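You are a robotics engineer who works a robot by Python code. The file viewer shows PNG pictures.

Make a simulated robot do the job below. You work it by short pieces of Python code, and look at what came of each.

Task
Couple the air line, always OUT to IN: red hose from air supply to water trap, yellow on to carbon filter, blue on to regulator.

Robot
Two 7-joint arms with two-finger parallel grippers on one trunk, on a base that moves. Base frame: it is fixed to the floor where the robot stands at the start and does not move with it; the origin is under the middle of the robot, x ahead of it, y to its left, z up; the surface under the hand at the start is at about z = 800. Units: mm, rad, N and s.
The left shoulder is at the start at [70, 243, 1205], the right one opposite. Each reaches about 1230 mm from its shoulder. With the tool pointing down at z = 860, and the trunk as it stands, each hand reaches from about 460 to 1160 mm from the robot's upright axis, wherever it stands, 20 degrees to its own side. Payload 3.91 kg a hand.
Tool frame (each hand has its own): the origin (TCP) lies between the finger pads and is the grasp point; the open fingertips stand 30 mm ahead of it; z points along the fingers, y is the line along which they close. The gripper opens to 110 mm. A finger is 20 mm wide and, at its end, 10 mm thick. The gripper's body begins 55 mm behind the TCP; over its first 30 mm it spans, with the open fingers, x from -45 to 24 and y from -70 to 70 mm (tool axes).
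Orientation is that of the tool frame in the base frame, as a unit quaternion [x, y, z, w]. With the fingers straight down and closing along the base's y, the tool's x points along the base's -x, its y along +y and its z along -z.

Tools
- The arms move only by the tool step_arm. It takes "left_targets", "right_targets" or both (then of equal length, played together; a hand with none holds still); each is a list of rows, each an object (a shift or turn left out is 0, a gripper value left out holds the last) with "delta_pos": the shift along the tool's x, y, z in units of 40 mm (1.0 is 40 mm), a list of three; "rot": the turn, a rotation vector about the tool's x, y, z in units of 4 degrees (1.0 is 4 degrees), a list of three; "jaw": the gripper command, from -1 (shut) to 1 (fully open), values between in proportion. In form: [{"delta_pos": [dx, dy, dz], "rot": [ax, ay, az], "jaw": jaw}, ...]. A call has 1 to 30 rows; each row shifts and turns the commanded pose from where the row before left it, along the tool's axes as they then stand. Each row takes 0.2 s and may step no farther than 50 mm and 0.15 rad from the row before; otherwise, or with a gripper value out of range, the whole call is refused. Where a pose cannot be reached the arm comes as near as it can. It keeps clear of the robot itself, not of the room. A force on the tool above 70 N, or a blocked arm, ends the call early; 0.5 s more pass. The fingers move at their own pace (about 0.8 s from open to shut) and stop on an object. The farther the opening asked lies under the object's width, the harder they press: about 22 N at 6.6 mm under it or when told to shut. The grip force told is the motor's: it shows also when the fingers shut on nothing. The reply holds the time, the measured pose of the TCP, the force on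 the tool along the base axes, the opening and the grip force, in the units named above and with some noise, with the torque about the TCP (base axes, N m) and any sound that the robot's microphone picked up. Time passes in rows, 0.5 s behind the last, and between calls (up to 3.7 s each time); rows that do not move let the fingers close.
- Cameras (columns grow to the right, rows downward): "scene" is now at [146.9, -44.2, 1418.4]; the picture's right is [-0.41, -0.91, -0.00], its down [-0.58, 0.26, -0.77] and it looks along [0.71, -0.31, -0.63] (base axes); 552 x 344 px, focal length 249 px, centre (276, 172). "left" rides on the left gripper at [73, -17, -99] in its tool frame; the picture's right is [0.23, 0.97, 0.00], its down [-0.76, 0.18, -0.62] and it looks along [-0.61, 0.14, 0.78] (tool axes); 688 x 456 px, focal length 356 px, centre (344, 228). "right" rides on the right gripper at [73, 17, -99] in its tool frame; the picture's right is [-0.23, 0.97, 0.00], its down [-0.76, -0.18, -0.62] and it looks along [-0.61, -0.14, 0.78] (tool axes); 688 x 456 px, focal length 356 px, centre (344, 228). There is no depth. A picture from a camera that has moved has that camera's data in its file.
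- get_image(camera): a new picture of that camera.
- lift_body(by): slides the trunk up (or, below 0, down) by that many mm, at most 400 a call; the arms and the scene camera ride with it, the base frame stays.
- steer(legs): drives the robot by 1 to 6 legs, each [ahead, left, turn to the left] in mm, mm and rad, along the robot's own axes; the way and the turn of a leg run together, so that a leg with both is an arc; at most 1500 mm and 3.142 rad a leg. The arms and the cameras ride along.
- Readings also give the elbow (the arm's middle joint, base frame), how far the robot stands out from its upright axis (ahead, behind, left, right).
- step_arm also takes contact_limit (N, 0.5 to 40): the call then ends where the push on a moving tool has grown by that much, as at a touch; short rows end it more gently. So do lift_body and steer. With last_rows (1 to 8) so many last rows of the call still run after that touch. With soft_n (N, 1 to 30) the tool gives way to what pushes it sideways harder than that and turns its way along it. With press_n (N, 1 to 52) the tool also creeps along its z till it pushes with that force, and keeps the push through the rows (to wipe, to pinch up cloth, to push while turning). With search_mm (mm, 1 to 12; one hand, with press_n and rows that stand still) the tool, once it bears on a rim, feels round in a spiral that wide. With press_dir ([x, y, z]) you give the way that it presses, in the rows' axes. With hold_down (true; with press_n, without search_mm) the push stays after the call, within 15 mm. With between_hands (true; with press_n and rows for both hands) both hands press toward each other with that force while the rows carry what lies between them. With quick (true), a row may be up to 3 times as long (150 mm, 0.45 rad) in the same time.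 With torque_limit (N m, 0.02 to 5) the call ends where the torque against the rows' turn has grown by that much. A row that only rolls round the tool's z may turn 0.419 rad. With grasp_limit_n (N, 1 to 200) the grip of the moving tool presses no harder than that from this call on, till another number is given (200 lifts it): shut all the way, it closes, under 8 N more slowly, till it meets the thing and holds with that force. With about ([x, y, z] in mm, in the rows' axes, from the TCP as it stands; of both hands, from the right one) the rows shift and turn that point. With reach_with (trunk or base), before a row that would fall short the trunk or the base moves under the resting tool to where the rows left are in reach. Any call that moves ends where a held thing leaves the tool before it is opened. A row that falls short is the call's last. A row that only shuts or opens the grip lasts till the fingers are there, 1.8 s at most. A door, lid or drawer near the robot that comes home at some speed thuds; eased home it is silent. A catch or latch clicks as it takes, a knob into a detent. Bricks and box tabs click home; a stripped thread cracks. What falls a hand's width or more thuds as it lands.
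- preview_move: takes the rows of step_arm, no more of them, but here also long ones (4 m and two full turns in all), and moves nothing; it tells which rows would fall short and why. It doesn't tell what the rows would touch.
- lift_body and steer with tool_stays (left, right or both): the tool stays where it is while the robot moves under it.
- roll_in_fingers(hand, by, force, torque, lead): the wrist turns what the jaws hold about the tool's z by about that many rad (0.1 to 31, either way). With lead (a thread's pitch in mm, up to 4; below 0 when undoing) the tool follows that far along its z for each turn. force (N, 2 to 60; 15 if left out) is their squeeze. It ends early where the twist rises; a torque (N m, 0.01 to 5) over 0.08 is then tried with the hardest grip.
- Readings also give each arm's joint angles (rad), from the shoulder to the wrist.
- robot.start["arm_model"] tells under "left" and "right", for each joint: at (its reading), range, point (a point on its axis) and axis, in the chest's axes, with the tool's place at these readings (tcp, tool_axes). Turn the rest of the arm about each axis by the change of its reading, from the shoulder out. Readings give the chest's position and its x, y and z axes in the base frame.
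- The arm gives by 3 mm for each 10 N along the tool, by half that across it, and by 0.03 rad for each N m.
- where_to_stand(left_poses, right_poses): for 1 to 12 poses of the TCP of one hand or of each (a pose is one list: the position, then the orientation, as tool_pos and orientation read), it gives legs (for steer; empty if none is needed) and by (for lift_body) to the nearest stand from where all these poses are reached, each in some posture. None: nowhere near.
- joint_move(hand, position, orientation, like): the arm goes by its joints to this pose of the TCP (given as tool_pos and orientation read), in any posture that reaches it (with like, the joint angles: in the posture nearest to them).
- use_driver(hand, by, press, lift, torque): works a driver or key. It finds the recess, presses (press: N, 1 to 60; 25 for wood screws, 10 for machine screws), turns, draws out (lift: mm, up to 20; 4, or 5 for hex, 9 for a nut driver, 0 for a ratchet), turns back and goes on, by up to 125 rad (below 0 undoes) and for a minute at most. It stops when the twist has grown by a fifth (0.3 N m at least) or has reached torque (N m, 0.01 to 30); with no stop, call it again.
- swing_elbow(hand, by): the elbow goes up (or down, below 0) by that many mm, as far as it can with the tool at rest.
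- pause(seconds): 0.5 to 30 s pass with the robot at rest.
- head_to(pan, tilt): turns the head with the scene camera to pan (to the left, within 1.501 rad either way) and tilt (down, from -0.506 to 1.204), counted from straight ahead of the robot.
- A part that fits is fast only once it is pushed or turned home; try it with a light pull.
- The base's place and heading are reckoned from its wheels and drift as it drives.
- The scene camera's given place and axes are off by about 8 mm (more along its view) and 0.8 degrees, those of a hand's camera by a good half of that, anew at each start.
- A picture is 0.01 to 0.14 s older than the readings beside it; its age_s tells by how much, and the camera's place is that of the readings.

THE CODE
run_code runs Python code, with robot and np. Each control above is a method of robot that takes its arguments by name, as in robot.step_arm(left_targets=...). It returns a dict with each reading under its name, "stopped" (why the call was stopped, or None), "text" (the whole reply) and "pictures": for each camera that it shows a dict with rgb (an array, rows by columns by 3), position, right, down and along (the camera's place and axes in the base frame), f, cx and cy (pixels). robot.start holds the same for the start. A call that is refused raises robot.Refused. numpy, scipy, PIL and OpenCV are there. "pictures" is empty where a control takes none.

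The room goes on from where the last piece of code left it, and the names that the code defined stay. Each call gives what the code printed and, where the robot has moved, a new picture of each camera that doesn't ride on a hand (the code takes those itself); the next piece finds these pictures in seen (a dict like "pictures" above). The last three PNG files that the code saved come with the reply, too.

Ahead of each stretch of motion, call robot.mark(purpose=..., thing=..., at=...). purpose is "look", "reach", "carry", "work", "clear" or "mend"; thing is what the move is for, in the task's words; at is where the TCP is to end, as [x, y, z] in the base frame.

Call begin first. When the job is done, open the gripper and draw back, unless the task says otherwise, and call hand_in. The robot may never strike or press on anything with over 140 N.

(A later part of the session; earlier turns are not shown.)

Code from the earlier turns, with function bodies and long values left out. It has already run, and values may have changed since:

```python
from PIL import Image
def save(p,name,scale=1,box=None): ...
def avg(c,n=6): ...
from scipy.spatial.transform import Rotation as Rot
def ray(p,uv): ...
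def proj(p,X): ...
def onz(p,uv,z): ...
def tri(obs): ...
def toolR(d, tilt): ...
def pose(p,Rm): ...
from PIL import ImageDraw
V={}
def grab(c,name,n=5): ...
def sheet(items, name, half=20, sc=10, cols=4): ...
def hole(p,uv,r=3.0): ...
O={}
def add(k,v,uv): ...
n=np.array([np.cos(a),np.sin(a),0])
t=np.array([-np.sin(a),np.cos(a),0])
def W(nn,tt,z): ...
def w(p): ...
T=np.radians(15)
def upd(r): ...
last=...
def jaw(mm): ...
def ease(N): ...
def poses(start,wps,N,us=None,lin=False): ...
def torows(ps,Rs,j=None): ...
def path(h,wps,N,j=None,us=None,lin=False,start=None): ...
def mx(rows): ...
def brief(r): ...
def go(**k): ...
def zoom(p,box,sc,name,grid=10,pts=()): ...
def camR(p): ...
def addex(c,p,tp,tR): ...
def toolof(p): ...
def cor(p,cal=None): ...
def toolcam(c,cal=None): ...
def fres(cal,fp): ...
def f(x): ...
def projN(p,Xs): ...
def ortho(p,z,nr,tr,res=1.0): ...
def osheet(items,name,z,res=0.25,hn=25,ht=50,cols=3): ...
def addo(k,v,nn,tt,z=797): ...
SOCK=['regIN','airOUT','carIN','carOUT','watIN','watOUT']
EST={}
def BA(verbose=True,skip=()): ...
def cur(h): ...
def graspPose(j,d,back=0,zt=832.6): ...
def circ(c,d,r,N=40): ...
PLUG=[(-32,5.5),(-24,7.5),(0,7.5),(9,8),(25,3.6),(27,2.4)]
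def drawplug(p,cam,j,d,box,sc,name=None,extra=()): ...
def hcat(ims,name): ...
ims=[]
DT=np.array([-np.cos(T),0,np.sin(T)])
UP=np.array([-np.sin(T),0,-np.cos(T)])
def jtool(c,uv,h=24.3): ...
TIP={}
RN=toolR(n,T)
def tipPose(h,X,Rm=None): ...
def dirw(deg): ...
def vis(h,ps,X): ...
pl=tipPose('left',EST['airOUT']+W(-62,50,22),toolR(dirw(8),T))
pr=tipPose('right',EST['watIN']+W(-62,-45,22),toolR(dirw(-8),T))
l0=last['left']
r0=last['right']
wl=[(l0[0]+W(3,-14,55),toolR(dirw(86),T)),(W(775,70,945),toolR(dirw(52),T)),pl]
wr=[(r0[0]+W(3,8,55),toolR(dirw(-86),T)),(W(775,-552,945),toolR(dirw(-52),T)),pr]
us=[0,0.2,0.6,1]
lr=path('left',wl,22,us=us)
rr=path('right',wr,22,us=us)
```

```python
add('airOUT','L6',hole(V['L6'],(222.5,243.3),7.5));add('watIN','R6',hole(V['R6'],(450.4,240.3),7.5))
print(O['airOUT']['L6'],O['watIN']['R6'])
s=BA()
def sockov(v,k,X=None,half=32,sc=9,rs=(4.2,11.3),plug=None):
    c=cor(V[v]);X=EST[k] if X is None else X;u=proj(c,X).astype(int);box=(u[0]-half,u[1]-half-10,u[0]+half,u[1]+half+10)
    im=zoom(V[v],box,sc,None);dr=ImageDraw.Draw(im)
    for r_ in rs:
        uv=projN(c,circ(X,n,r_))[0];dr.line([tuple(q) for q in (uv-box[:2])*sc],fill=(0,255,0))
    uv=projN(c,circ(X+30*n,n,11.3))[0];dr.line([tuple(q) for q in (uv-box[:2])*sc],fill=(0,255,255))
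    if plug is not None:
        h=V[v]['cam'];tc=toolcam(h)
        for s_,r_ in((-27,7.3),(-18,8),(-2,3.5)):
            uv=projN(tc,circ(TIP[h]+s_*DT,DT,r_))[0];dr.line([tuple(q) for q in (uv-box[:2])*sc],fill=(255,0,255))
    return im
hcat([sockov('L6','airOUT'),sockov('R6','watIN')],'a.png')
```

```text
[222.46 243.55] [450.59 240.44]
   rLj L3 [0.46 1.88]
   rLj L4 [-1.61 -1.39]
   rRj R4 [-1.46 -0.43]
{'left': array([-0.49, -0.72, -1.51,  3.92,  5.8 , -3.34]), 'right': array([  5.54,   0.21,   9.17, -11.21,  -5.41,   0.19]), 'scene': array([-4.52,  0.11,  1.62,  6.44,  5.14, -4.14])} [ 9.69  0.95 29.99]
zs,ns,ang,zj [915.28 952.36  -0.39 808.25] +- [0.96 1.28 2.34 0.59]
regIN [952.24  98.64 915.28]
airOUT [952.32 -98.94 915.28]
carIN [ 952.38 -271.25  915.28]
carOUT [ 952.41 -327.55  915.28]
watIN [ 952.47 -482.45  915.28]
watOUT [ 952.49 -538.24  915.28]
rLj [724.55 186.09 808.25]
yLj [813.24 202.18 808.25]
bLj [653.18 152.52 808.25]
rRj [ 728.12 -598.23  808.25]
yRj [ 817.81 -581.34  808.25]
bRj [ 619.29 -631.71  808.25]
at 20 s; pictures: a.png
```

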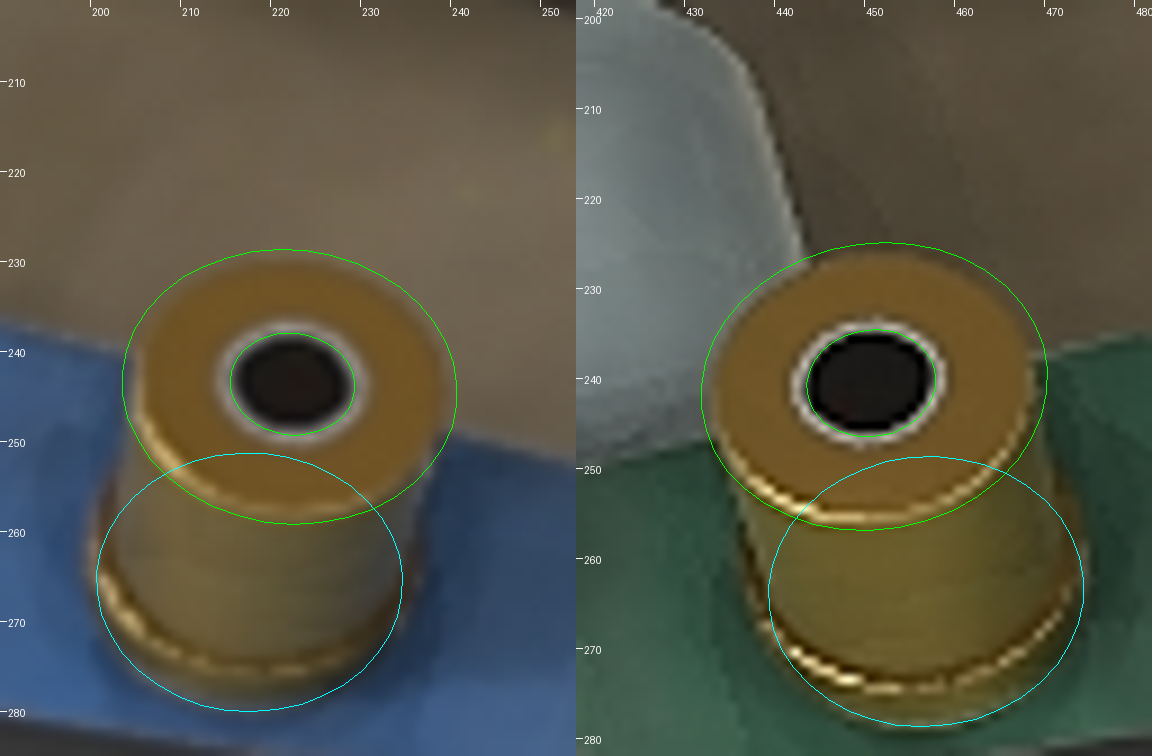

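```python
def fuse(h):
    a_=last[h];p=dict(robot.get_image(camera=h)['pictures'][h]);p['cam']=h;b=toolof(p)
    last[h]=((a_[0]+b[0])/2,Rot.from_matrix(np.array([a_[1],b[1]])).mean().as_matrix());return last[h]
last['left']=(W(841.4,-56.6,962.7),last['left'][1]);last['right']=(W(844.3,-518.4,962.5),last['right'][1])
pl=tipPose('left',EST['airOUT']-16*n);pr=tipPose('right',EST['watIN']-16*n)
lr=path('left',[pl],6);rr=path('right',[pr],6);print(mx(lr),w(pl[0]),w(pr[0]))
robot.mark(purpose="carry",thing="red hose",at=[float(x) for x in pl[0]])
r=go(left_targets=lr,right_targets=rr)
grab('left','L7');grab('right','R7')
for h,v in(('left','L7'),('right','R7')):
    tp,tR=toolof(V[v]);print(w(tp),'tip',w(tp+tR@TIP[h]),'axis',w(tR@DT)*100);fuse(h)
hcat([sockov('L7','airOUT',plug=1,rs=(4.1,10.5),half=40),sockov('R7','watIN',plug=1,rs=(4.1,10.5),half=40)],'a.png')
```

```text
(np.float64(15.1), np.float64(0.033)) [888.29 -98.94 939.78] [ 891.28 -482.45  939.48]
t 21.3 stopped: None
left ntz [889.01 -99.53 941.6 ] F [-0.45  0.23 -0.2 ] T [-0.05, -0.01, -0.04] open 13.7 grip 22.5 q [1.588, 0.634, -1.724, 1.766, -1.841, 1.316, -1.962]
right ntz [ 891.27 -479.8   941.2 ] F [-0.94  0.14  0.7 ] T [0.0, -0.01, 0.02] open 13.6 grip 22.1 q [-1.033, 2.464, 0.661, 1.796, -1.497, 0.808, -2.15]
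  > left joints allow a turn about the tool's z of: [1.047, -5.411]
  > right joints allow a turn about the tool's z of: [5.061, -0.698]
[887.86 -99.43 940.3 ] tip [935.89 -99.48 915.8 ] axis [100.    -0.15   0.  ]
[ 890.43 -482.33  939.83] tip [ 935.61 -482.23  915.63] axis [100.     0.08  -0.01]
at 21 s; pictures: scene, a.png
```

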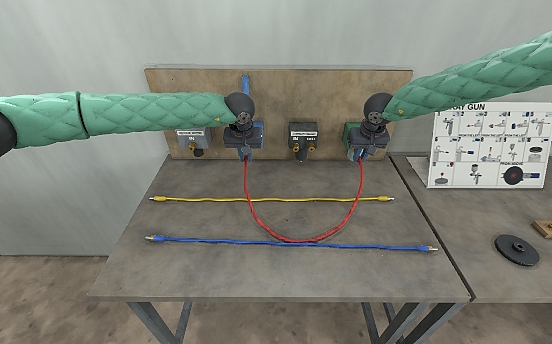

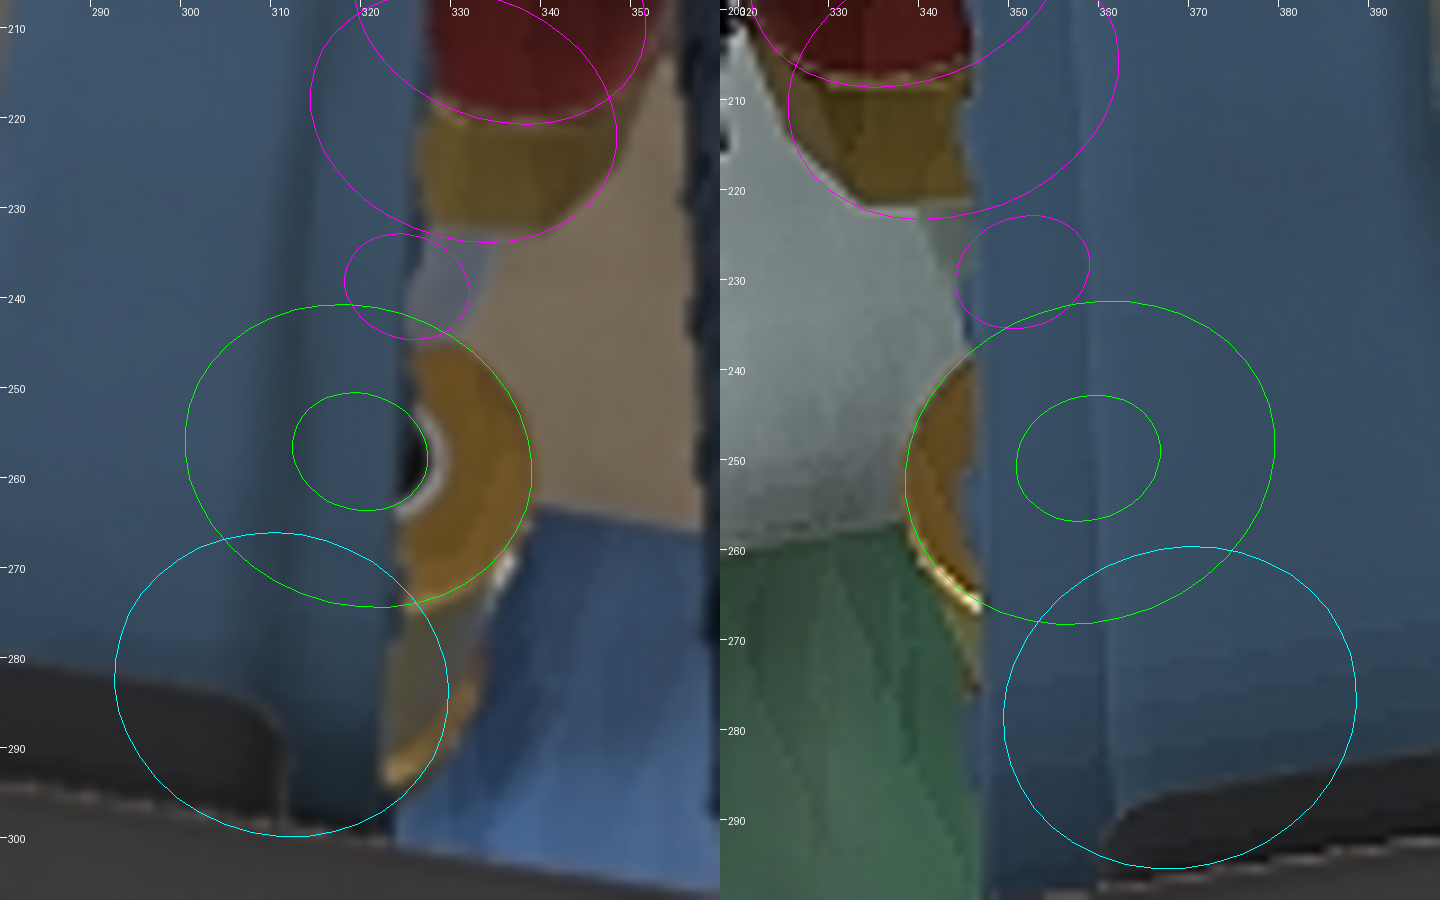

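```python
def line(h,dv,N,j=None):
    d=last[h][1].T@dv/N/40
    rows=[{'delta_pos':[float(x) for x in d]} for i in range(N)]
    if j is not None: rows[0]['jaw']=j
    return rows
def tipnow(h):
    tp,tR=fuse(h);return w(tp+tR@TIP[h])
robot.mark(purpose="work",thing="red hose into air supply OUT",at=[float(x) for x in tipPose('left',EST['airOUT']+18*n)[0]])
r=go(left_targets=line('left',W(37,0,-0.5),10),contact_limit=10)
print(tipnow('left'))
grab('left','L8');hcat([sockov('L8','airOUT',plug=1,rs=(4.1,10.5),half=50)],'a.png')
```

```text
t 23.8 stopped: stopped in row 10 (left hand): the force on the tool changed by as much as was asked; the commanded pose now lies on the row's line, as far along as the tool got
left ntz [ 916.09 -100.03  941.1 ] F [1.76 2.13 0.9 ] T [0.03, -0.06, 0.07] open 13.7 grip 22.0 q [1.583, 0.607, -1.717, 1.693, -1.831, 1.311, -2.005]
right ntz [ 891.77 -480.32  939.9 ] F [ 0.13 -0.18  0.3 ] T [-0.02, 0.0, -0.02] open 13.6 grip 21.9 q [-1.033, 2.464, 0.661, 1.794, -1.497, 0.808, -2.15]
  > left joints allow a turn about the tool's z of: [0.873, -5.585]
  > stopped in row 10 (left hand): the force on the tool changed by as much as was asked; the commanded pose now lies on the row's line, as far along as the tool got
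[964.93 -99.32 916.24]
at 24 s; pictures: scene, a.png
```

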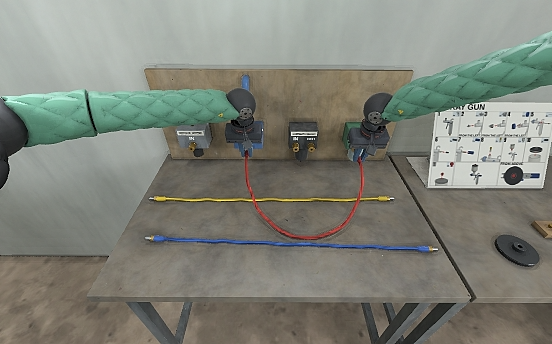

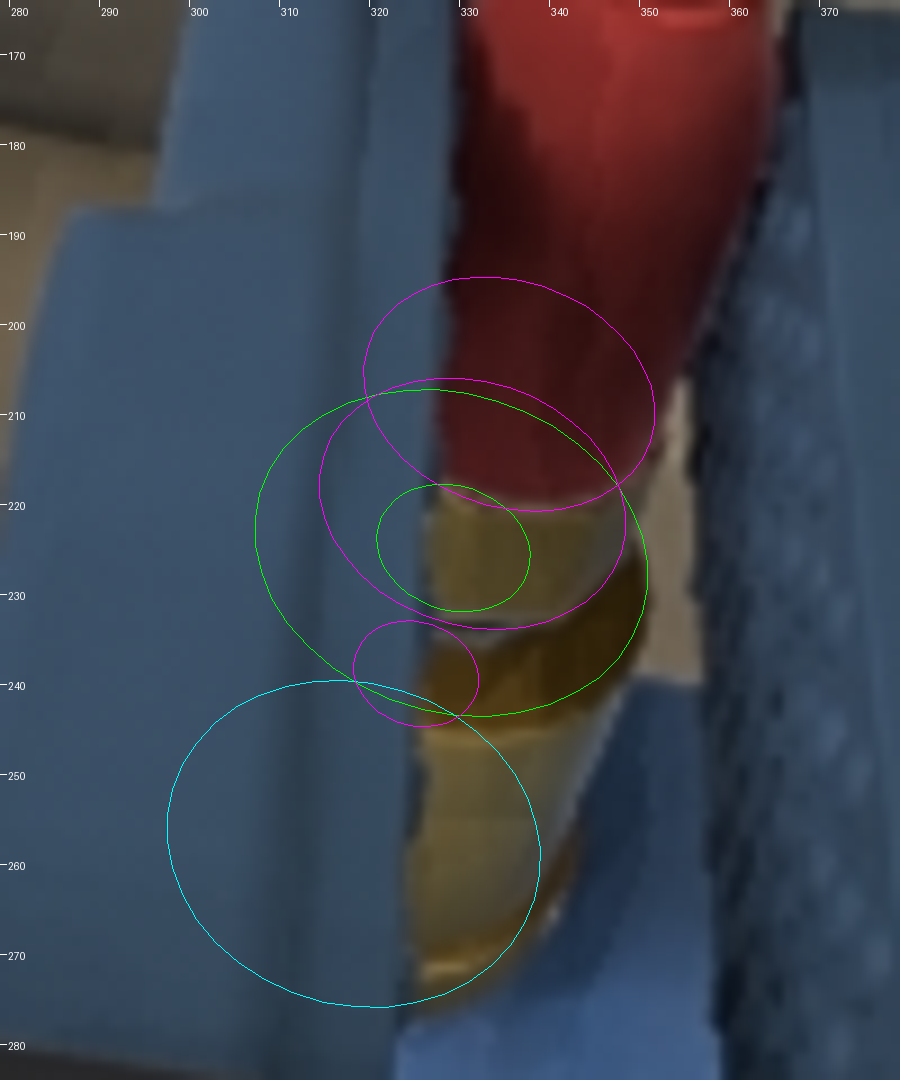

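```python
r=go(left_targets=line('left',W(14,0,0),7),contact_limit=32)
print(tipnow('left'))
grab('left','L9');hcat([sockov('L9','airOUT',plug=1,rs=(4.1,10.5),half=50)],'a.png')
```

```text
t 25.6 stopped: None
left ntz [ 925.15 -100.19  939.8 ] F [-18.31   4.96   0.8 ] T [0.19, 0.45, 0.18] open 13.7 grip 22.5 q [1.58, 0.592, -1.714, 1.653, -1.806, 1.318, -2.035]
right ntz [ 891.42 -480.08  940.  ] F [0.85 0.35 0.8 ] T [0.01, -0.04, -0.01] open 13.6 grip 22.0 q [-1.038, 2.466, 0.661, 1.789, -1.494, 0.808, -2.154]
  > left joints allow a turn about the tool's z of: [0.873, -5.585]
  > heard: snap
[ 972.66 -100.05  914.34]
at 26 s; pictures: scene, a.png
```

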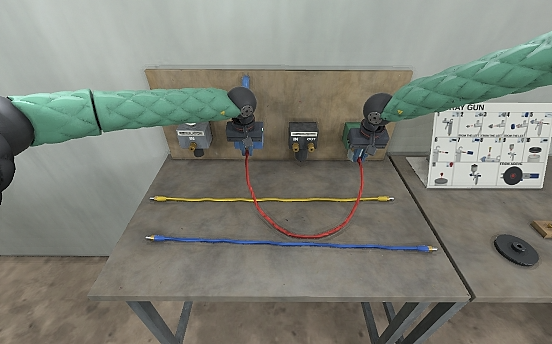

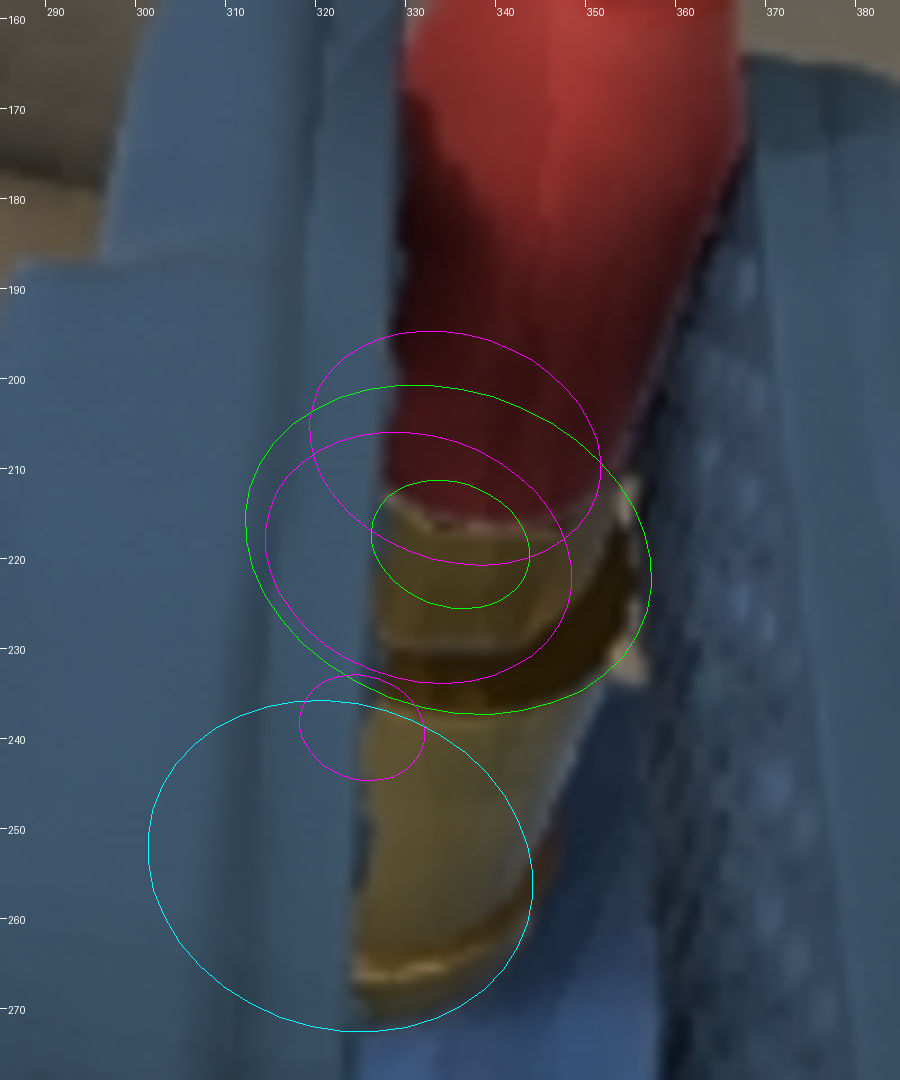

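```python
robot.mark(purpose="work",thing="red hose in air supply OUT, light pull",at=[float(x) for x in last['left'][0]-4*n])
r=go(left_targets=line('left',W(-9,0.6,0),3)+[{},{}])
print(tipnow('left'))
grab('left','L10');hcat([sockov('L10','airOUT',plug=1,rs=(4.1,10.5),half=50)],'a.png')
```

```text
t 26.7 stopped: None
left ntz [ 925.43 -100.04  941.9 ] F [13.18  1.26 -0.3 ] T [0.0, -0.15, 0.01] open 13.7 grip 21.7 q [1.581, 0.604, -1.716, 1.679, -1.833, 1.306, -2.016]
right ntz [ 891.95 -480.8   939.8 ] F [-1.33  0.07 -0.7 ] T [0.0, 0.01, 0.02] open 13.6 grip 22.1 q [-1.031, 2.463, 0.66, 1.798, -1.499, 0.808, -2.147]
  > left joints allow a turn about the tool's z of: [0.873, -5.585]
[972.61 -99.8  916.52]
at 27 s; pictures: scene, a.png
```

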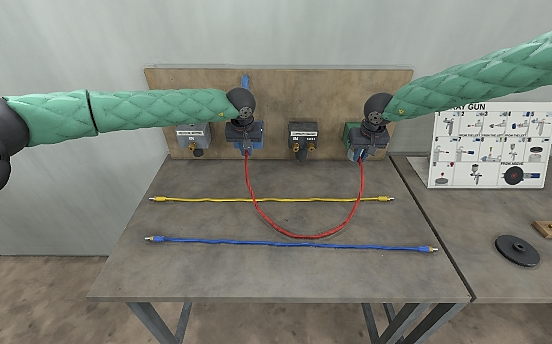

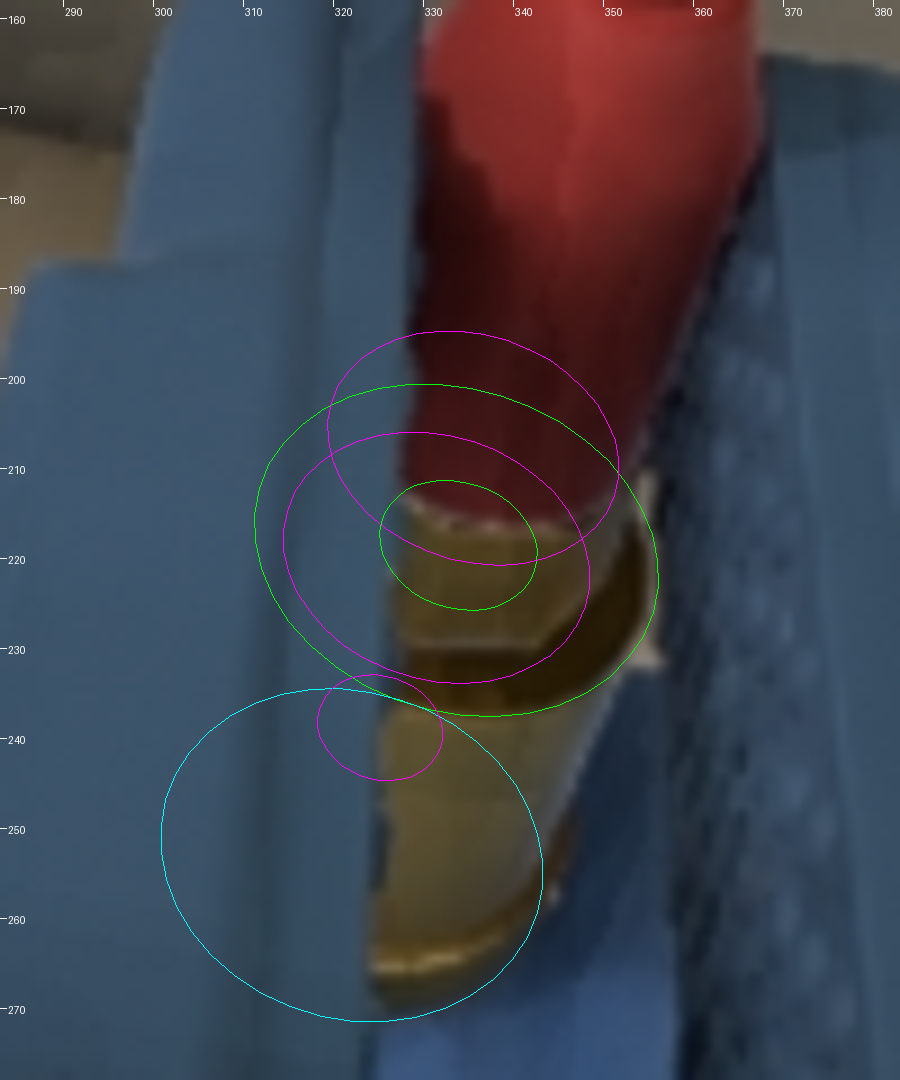

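```python
robot.mark(purpose="clear",thing="red hose",at=[float(x) for x in last['left'][0]])
r=go(left_targets=line('left',W(3,0,0),1,jaw(38)))
def plugin(h,k,thing,corr=(0,0)):
    robot.mark(purpose="work",thing=thing,at=[float(x) for x in tipPose(h,EST[k]+18*n)[0]])
    tp=tipnow(h);sn=w(EST[k])[0]
    r=go(**{h+'_targets':line(h,W(sn+8-tp[0],*corr),5)},contact_limit=8)
    tp=tipnow(h);print('tip',tp)
    if r['stopped'] and tp[0]<sn+4: print('ON RIM?');return False
    r=go(**{h+'_targets':line(h,W(sn+26.5-tp[0],0,0),7)},contact_limit=32)
    print('tip',tipnow(h));return 'snap' in r['text']
ok=plugin('right','watIN',"red hose into water trap IN",corr=(-0.4,-0.5))
grab('right','R9');hcat([sockov('R9','watIN',plug=1,rs=(4.1,10.5),half=50)],'a.png')
```

```text
t 27.6 stopped: None
left ntz [ 923.68 -101.06  941.1 ] F [-0.16 -0.23  0.3 ] T [0.0, 0.0, 0.03] open 37.6 grip 0.1 q [1.58, 0.6, -1.714, 1.672, -1.826, 1.309, -2.021]
right ntz [ 890.52 -480.74  941.4 ] F [-0.66  0.29 -0.3 ] T [0.01, -0.02, -0.05] open 13.6 grip 21.6 q [-1.033, 2.464, 0.661, 1.796, -1.497, 0.808, -2.149]
  > left joints allow a turn about the tool's z of: [0.873, -5.585]
t 29.2 stopped: stopped in row 5 (right hand): the force on the tool changed by as much as was asked; the commanded pose now lies on the row's line, as far along as the tool got
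left ntz [ 923.81 -101.24  940.9 ] F [ 0.79  0.14 -0.4 ] T [-0.03, -0.02, 0.03] open 37.6 grip 0.0 q [1.58, 0.599, -1.714, 1.67, -1.824, 1.309, -2.023]
right ntz [ 907.82 -481.    939.1 ] F [ 0.09 -0.49 -0.5 ] T [0.0, -0.03, 0.03] open 13.6 grip 22.0 q [-1.051, 2.48, 0.67, 1.749, -1.47, 0.808, -2.183]
  > right joints allow a turn about the tool's z of: [5.236, -0.698]
  > stopped in row 5 (right hand): the force on the tool changed by as much as was asked; the commanded pose now lies on the row's line, as far along as the tool got
tip [ 952.82 -481.84  915.24]
ON RIM?
at 29 s; pictures: scene, a.png
```

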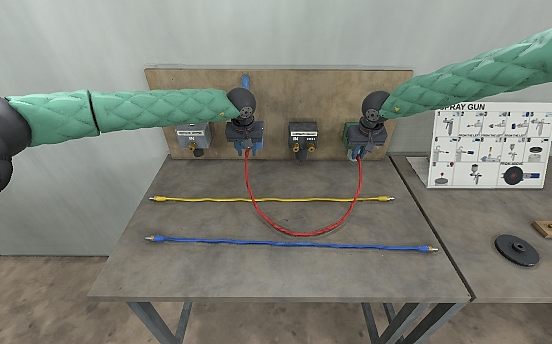

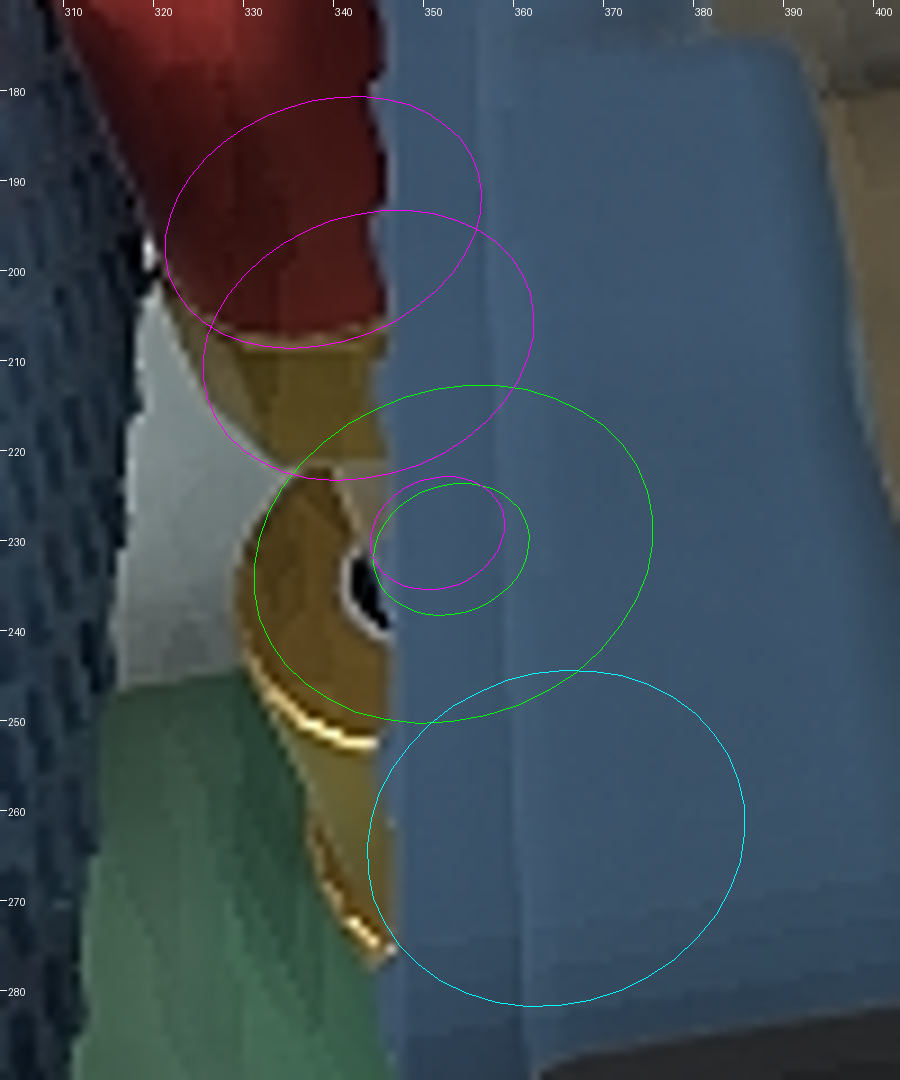

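```python
def holeoff(h,uv,gap):
    o,d=ray(toolcam(h),uv);X=o+d*(((TIP[h]+gap*DT)-o)@DT/(d@DT));e=X-TIP[h];return np.array([e[1],e@UP])
for g in(0,1,2): print(g,holeoff('right',(350.6,233.6),g))
robot.mark(purpose="work",thing="red hose into water trap IN",at=[float(x) for x in tipPose('right',EST['watIN']+18*n)[0]])
rows=line('right',W(0,-1.3,0.8),1)+line('right',W(9,0,0),3)
r=go(right_targets=rows,contact_limit=9)
print(tipnow('right'))
grab('right','R10');hcat([sockov('R10','watIN',plug=1,rs=(4.1,10.5),half=50)],'a.png')
```

```text
0 [-0.96  0.93]
1 [-1.12  0.21]
2 [-1.29 -0.5 ]
t 30.8 stopped: stopped in row 4 (right hand): the force on the tool changed by as much as was asked; the commanded pose now lies on the row's line, as far along as the tool got
left ntz [ 924.14 -100.77  940.7 ] F [ 0.1   0.02 -1.  ] T [-0.03, 0.02, 0.03] open 37.6 grip 0.1 q [1.58, 0.6, -1.714, 1.672, -1.824, 1.309, -2.023]
right ntz [ 916.69 -482.41  940.8 ] F [4.23 1.95 0.3 ] T [0.02, -0.13, 0.07] open 13.6 grip 21.8 q [-1.054, 2.485, 0.674, 1.733, -1.463, 0.805, -2.197]
  > right joints allow a turn about the tool's z of: [5.236, -0.698]
  > stopped in row 4 (right hand): the force on the tool changed by as much as was asked; the commanded pose now lies on the row's line, as far along as the tool got
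[ 961.72 -481.9   917.  ]
at 31 s; pictures: scene, a.png
```

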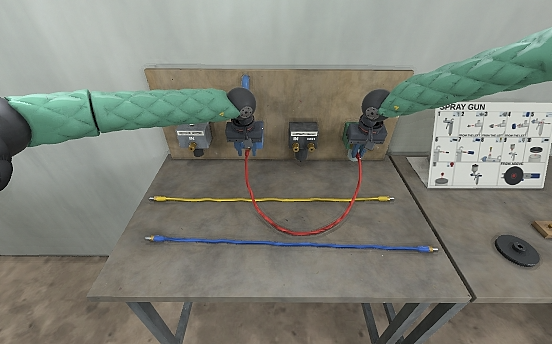

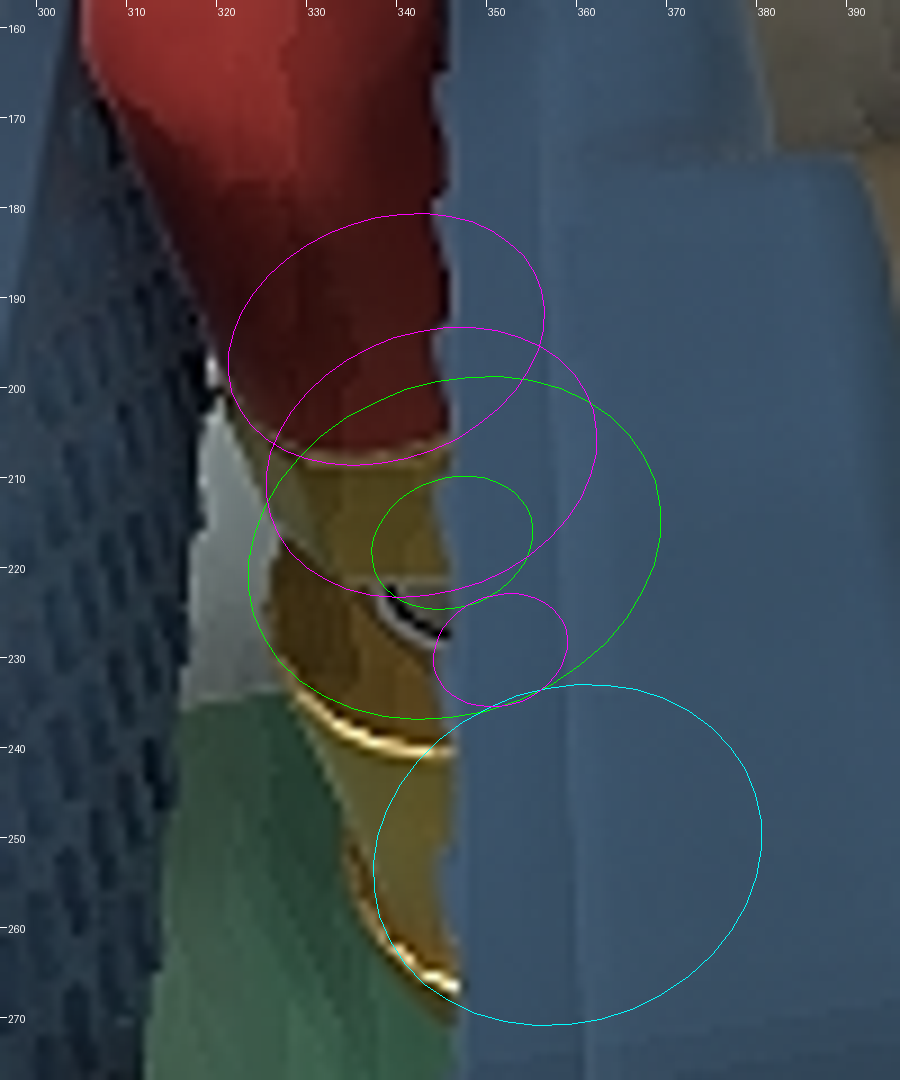

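```python
r=go(right_targets=line('right',W(17,0,0),7),contact_limit=32)
print(tipnow('right'))
def pull(h,r,thing):
    F=w(np.array(r[h+'_ft_force']))
    robot.mark(purpose="work",thing=thing+", light pull",at=[float(x) for x in last[h][0]-3*n])
    r=go(**{h+'_targets':line(h,W(min(F[0],0)/3.4-3.2,0,0),3)+[{},{}]});print('tip',tipnow(h));return r
if 'snap' in r['text']: r=pull('right',r,"red hose in water trap IN")
grab('right','R11');hcat([sockov('R11','watIN',plug=1,rs=(4.1,10.5),half=50)],'a.png')
```

```text
t 32.6 stopped: None
left ntz [ 923.79 -101.14  940.9 ] F [ 0.51 -0.01  0.4 ] T [0.02, 0.0, -0.01] open 37.6 grip 0.1 q [1.578, 0.597, -1.714, 1.665, -1.822, 1.309, -2.026]
right ntz [ 925.27 -482.15  941.1 ] F [-17.67   1.82   3.7 ] T [0.11, 0.34, 0.03] open 13.6 grip 22.2 q [-1.075, 2.498, 0.688, 1.691, -1.419, 0.824, -2.243]
  > right joints allow a turn about the tool's z of: [5.236, -0.698]
  > heard: snap
[ 970.38 -482.71  916.79]
t 33.7 stopped: None
left ntz [925.38 -99.75 939.2 ] F [ 0.5  -0.52 -0.4 ] T [-0.03, 0.03, 0.02] open 37.6 grip 0.0 q [1.58, 0.6, -1.714, 1.674, -1.824, 1.311, -2.021]
right ntz [ 924.76 -482.13  940.7 ] F [ 8.4   2.47 -2.1 ] T [0.07, -0.04, 0.04] open 13.6 grip 22.3 q [-1.061, 2.492, 0.677, 1.71, -1.445, 0.806, -2.217]
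  > right joints allow a turn about the tool's z of: [5.236, -0.698]
tip [ 970.31 -482.14  916.85]
at 34 s; pictures: scene, a.png
```

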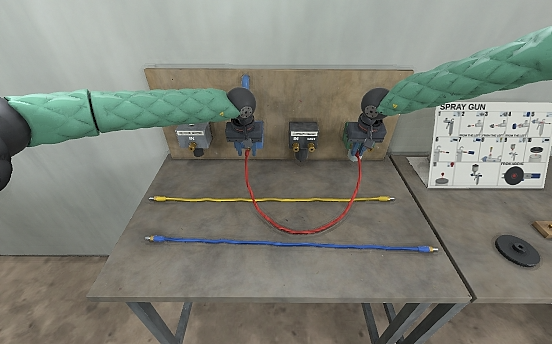

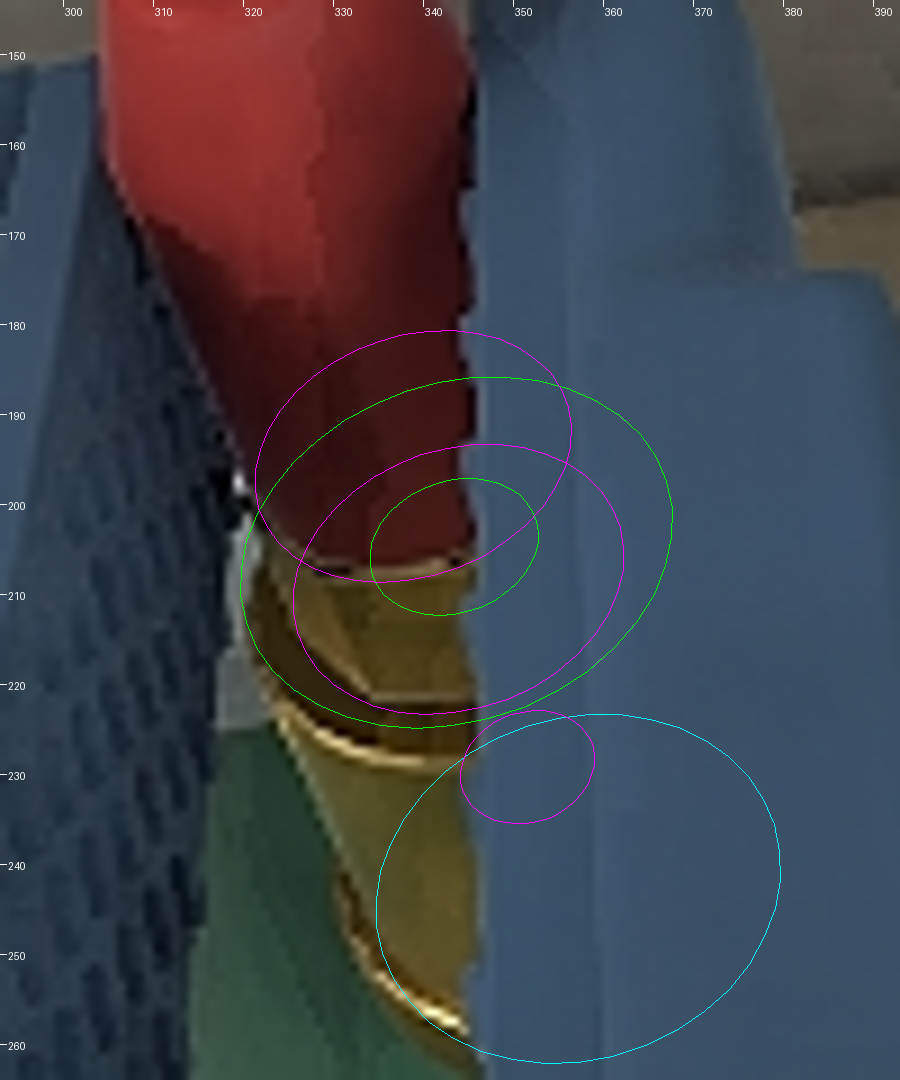

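```python
grab('scene','S11');c=cor(V['S11']);g=V['S11']['rgb'].astype(float)
def colw(g,col):
    R_,G_,B_=g[...,0],g[...,1],g[...,2]
    return {'r':np.clip(R_-np.maximum(G_,B_)-35,0,None),'y':np.clip(np.minimum(R_,G_)-B_-60,0,None),'b':np.clip(B_-R_-50,0,None)}[col]
wr_=colw(g,'r')
Lp=[];Rp=[]
for v in range(163,232):
    for (u0,u1,lst) in((235,303,Lp),(305,375,Rp)):
        ww=wr_[v,u0:u1]
        if ww.sum()>30: lst.append(((ww*(np.arange(u0,u1)+.5)).sum()/ww.sum(),v+.5))
Ld={p[1]:p for p in Lp};tm=-291
for p in Rp[::4]:
    if p[1] not in Ld: continue
    o1,d1=ray(c,p);o2,d2=ray(c,Ld[p[1]]);o2=o2-2*(o2@t-tm)*t;d2=d2-2*(d2@t)*t
    A=np.eye(3)*2-np.outer(d1,d1)-np.outer(d2,d2);b=(np.eye(3)-np.outer(d1,d1))@o1+(np.eye(3)-np.outer(d2,d2))@o2
    print(np.round(p,1),w(np.linalg.solve(A,b)),w(o1+d1*(-478-o1@t)/(d1@t)))
save(V['S11'],'s.png',4,(100,80,460,310))
osheet([('S11',(813,200)),('S1',(813,200)),('L2',(813,200)),('S11',(818,-580)),('S1',(818,-580)),('R2',(818,-580))],'a.png',808)
```

```text
[359.6 163.5] [ 880.69 -480.62  908.46] [ 875.12 -478.    913.86]
[359.8 167.5] [ 866.15 -478.65  902.93] [ 865.23 -478.    904.8 ]
[360.  171.5] [ 853.   -477.54  896.6 ] [ 854.63 -478.    896.4 ]
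[360.2 175.5] [ 842.32 -477.03  888.42] [ 845.08 -478.    887.23]
[359.4 179.5] [ 840.34 -477.46  872.78] [ 842.12 -478.    872.37]
[358.5 183.5] [ 831.85 -474.36  862.65] [ 840.51 -478.    855.98]
[357.5 187.5] [ 818.45 -468.72  857.1 ] [ 839.6  -478.    838.54]
[355.9 191.5] [ 808.85 -463.12  848.2 ] [ 842.55 -478.    816.92]
[354.2 195.5] [ 802.27 -458.49  836.38] [ 846.54 -478.    793.55]
[352.4 199.5] [ 800.67 -455.37  819.34] [ 852.42 -478.    767.43]
[350.3 203.5] [ 793.95 -449.4   807.28] [ 859.94 -478.    738.59]
[348.3 207.5] [ 786.63 -443.26  795.75] [ 867.62 -478.    708.45]
[345.9 211.5] [ 773.21 -433.08  791.02] [ 879.71 -478.    672.14]
[342.5 215.5] [ 758.23 -419.18  788.46] [ 902.24 -478.    622.1 ]
[337.9 219.5] [ 747.5  -403.44  781.29] [ 939.95 -478.    551.44]
[331.7 223.5] [ 750.07 -386.94  757.84] [1006.7 -478.   441.1]
[323.9 227.5] [ 749.93 -363.87  736.98] [1116.05 -478.    270.13]
[311.  231.5] [ 732.49 -318.39  738.27] [1414.55 -478.   -160.34]
at 34 s; pictures: s.png, a.png
```

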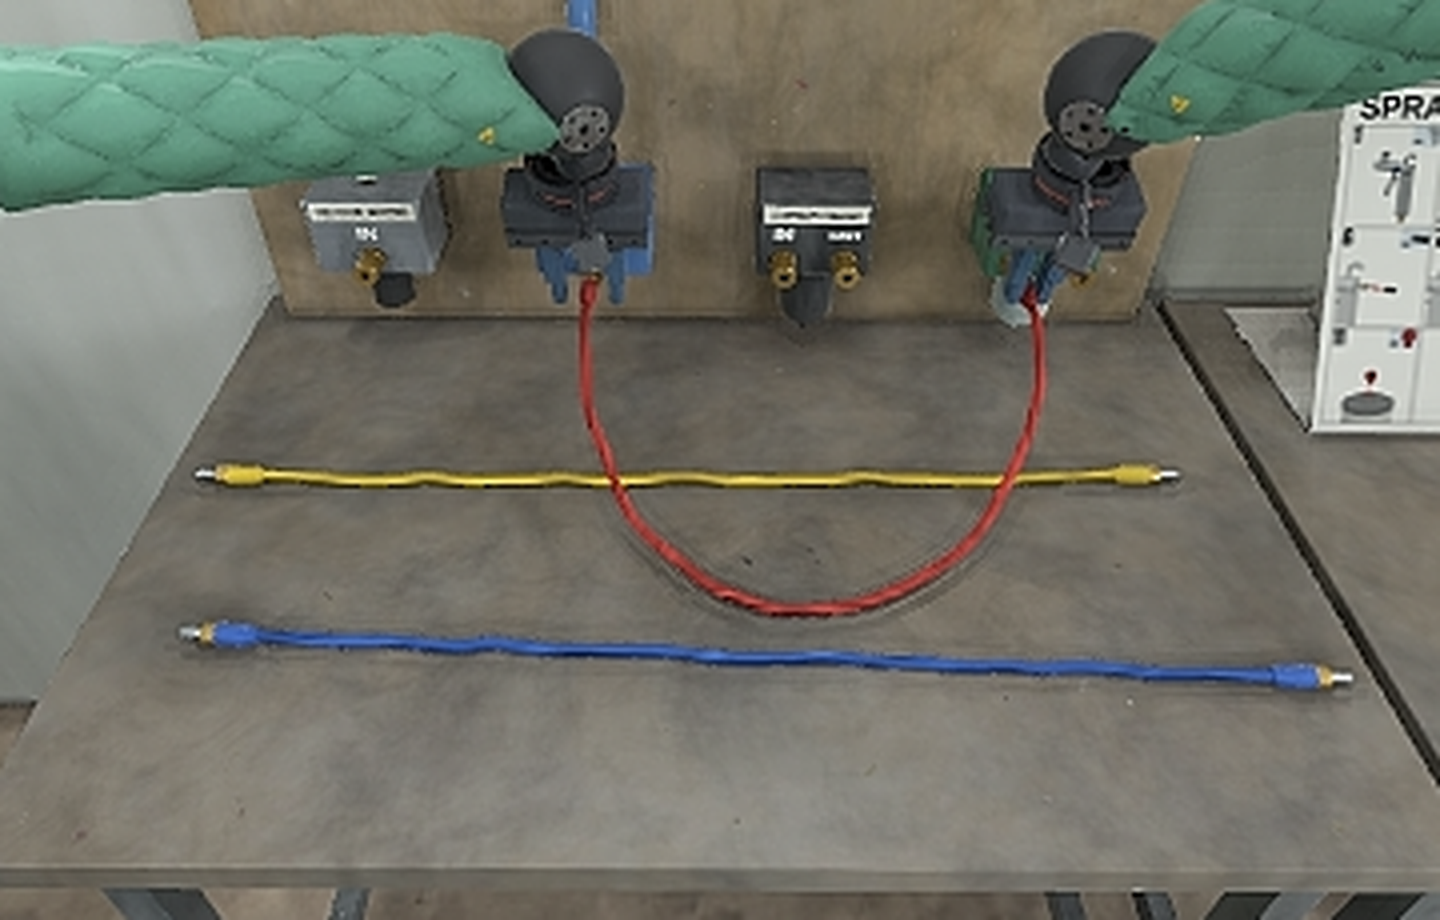

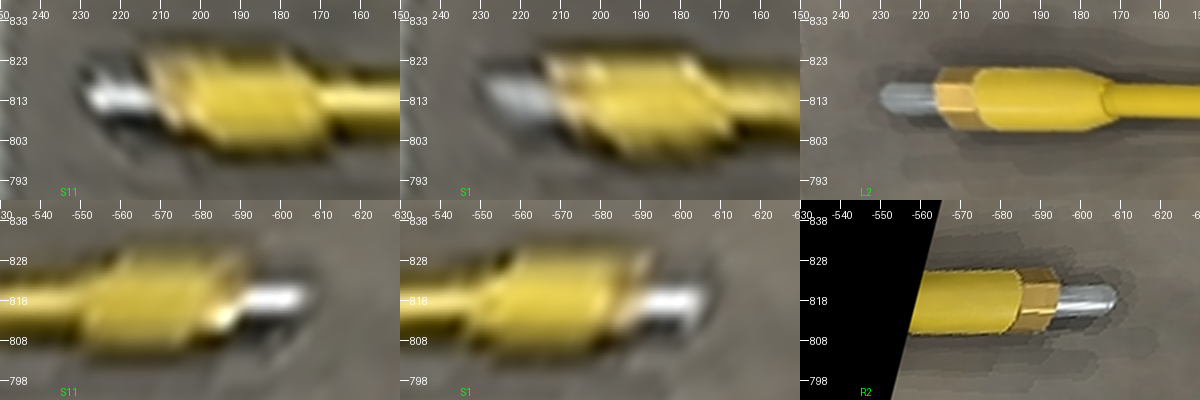

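```python
robot.mark(purpose="clear",thing="red hose",at=[float(x) for x in last['right'][0]])
r=go(right_targets=line('right',W(2,0,0),1,jaw(36)))
fuse('left');fuse('right')
def yawR(deg): return toolR(dirw(deg),T)
gl=graspPose(EST['yLj'],t,35);gr=graspPose(EST['yRj'],-t,35)
l0=last['left'];r0=last['right']
wl=[(l0[0]+W(-16,0,40),RN),(W(850,30,985),yawR(48)),(gl[0]+W(0,-14,45),yawR(86)),gl]
wr=[(r0[0]+W(-16,0,40),RN),(W(860,-515,985),yawR(-48)),(gr[0]+W(0,8,45),yawR(-86)),gr]
us=[0,0.15,0.52,0.85,1]
lr=path('left',wl,19,jaw(36),us=us);rr=path('right',wr,19,jaw(36),us=us);print(mx(lr),mx(rr))
pv=robot.preview_move(left_targets=lr,right_targets=rr)['text'];print(pv)
if pv.startswith('every row') and max(mx(lr)[1],mx(rr)[1])<0.15:
    robot.mark(purpose="reach",thing="yellow hose",at=[float(x) for x in graspPose(EST['yRj'],-t)[0]])
    r=go(left_targets=lr,right_targets=rr)
    grab('left','L12');grab('right','R12');fuse('left');fuse('right')
    PLUG=[(-33,5.2),(-25,7.3),(-1.3,7.3),(7.5,7.6),(24,3.5),(26,2.4)]
    ims=[]
    for v,k,d in(('L12','yLj',t),('R12','yRj',-t)):
        c=cor(V[v]);u=proj(c,EST[k]).astype(int)
        ims.append(drawplug(V[v],c,EST[k],d,(u[0]-45,u[1]-75,u[0]+45,u[1]+50),8))
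    hcat(ims,'a.png')
```

```text
t 34.7 stopped: None
left ntz [ 924.04 -100.79  938.8 ] F [-1.05 -0.38 -0.3 ] T [-0.01, -0.02, 0.06] open 37.6 grip 0.1 q [1.58, 0.599, -1.714, 1.67, -1.824, 1.309, -2.023]
right ntz [ 924.14 -483.25  941.5 ] F [-0.23 -0.45  0.1 ] T [-0.03, 0.0, 0.03] open 35.8 grip 0.0 q [-1.063, 2.492, 0.679, 1.709, -1.442, 0.806, -2.22]
  > right joints allow a turn about the tool's z of: [5.236, -0.698]
(np.float64(39.8), np.float64(0.164)) (np.float64(24.2), np.float64(0.164))
every row is in reach
at 35 s; pictures: scene
```

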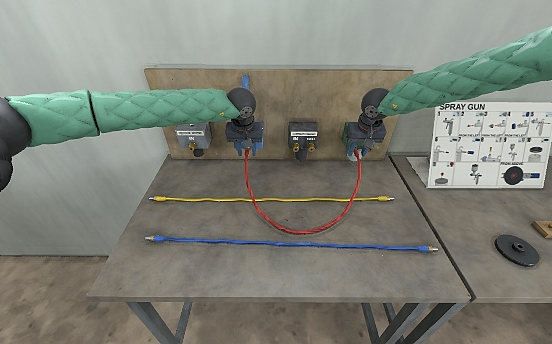

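```python
lr=path('left',wl,22,jaw(36),us=us);rr=path('right',wr,22,jaw(36),us=us);print(mx(lr),mx(rr))
robot.mark(purpose="reach",thing="yellow hose",at=[float(x) for x in graspPose(EST['yRj'],-t)[0]])
r=go(left_targets=lr,right_targets=rr)
grab('left','L12');grab('right','R12');fuse('left');fuse('right')
PLUG=[(-33,5.2),(-25,7.3),(-1.3,7.3),(7.5,7.6),(24,3.5),(26,2.4)]
ims=[]
for v,k,d in(('L12','yLj',t),('R12','yRj',-t)):
    c=cor(V[v]);u=proj(c,EST[k]).astype(int)
    ims.append(drawplug(V[v],c,EST[k],d,(u[0]-45,u[1]-75,u[0]+45,u[1]+50),8))
hcat(ims,'a.png');print(w(last['left'][0]),w(gl[0]),w(last['right'][0]),w(gr[0]))
```

```text
(np.float64(34.4), np.float64(0.142)) (np.float64(20.9), np.float64(0.142))
t 39.9 stopped: None
left ntz [815.06 174.07 866.2 ] F [0.33 0.46 0.2 ] T [0.0, -0.04, -0.02] open 35.8 grip 0.1 q [1.501, 0.974, -1.759, 1.819, -1.85, 1.538, -0.691]
right ntz [ 818.53 -552.74  866.  ] F [-0.64 -0.41  0.3 ] T [0.02, -0.02, 0.03] open 35.8 grip 0.1 q [-1.093, 2.464, 0.579, 1.817, -1.504, 1.065, -0.602]
  > left joints allow a turn about the tool's z of: [2.269, -3.665]
  > right joints allow a turn about the tool's z of: [3.491, -2.269]
[814.52 173.44 866.06] [813.24 173.53 866.41] [ 818.72 -553.14  866.  ] [ 817.81 -552.69  866.41]
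at 40 s; pictures: scene, a.png
```

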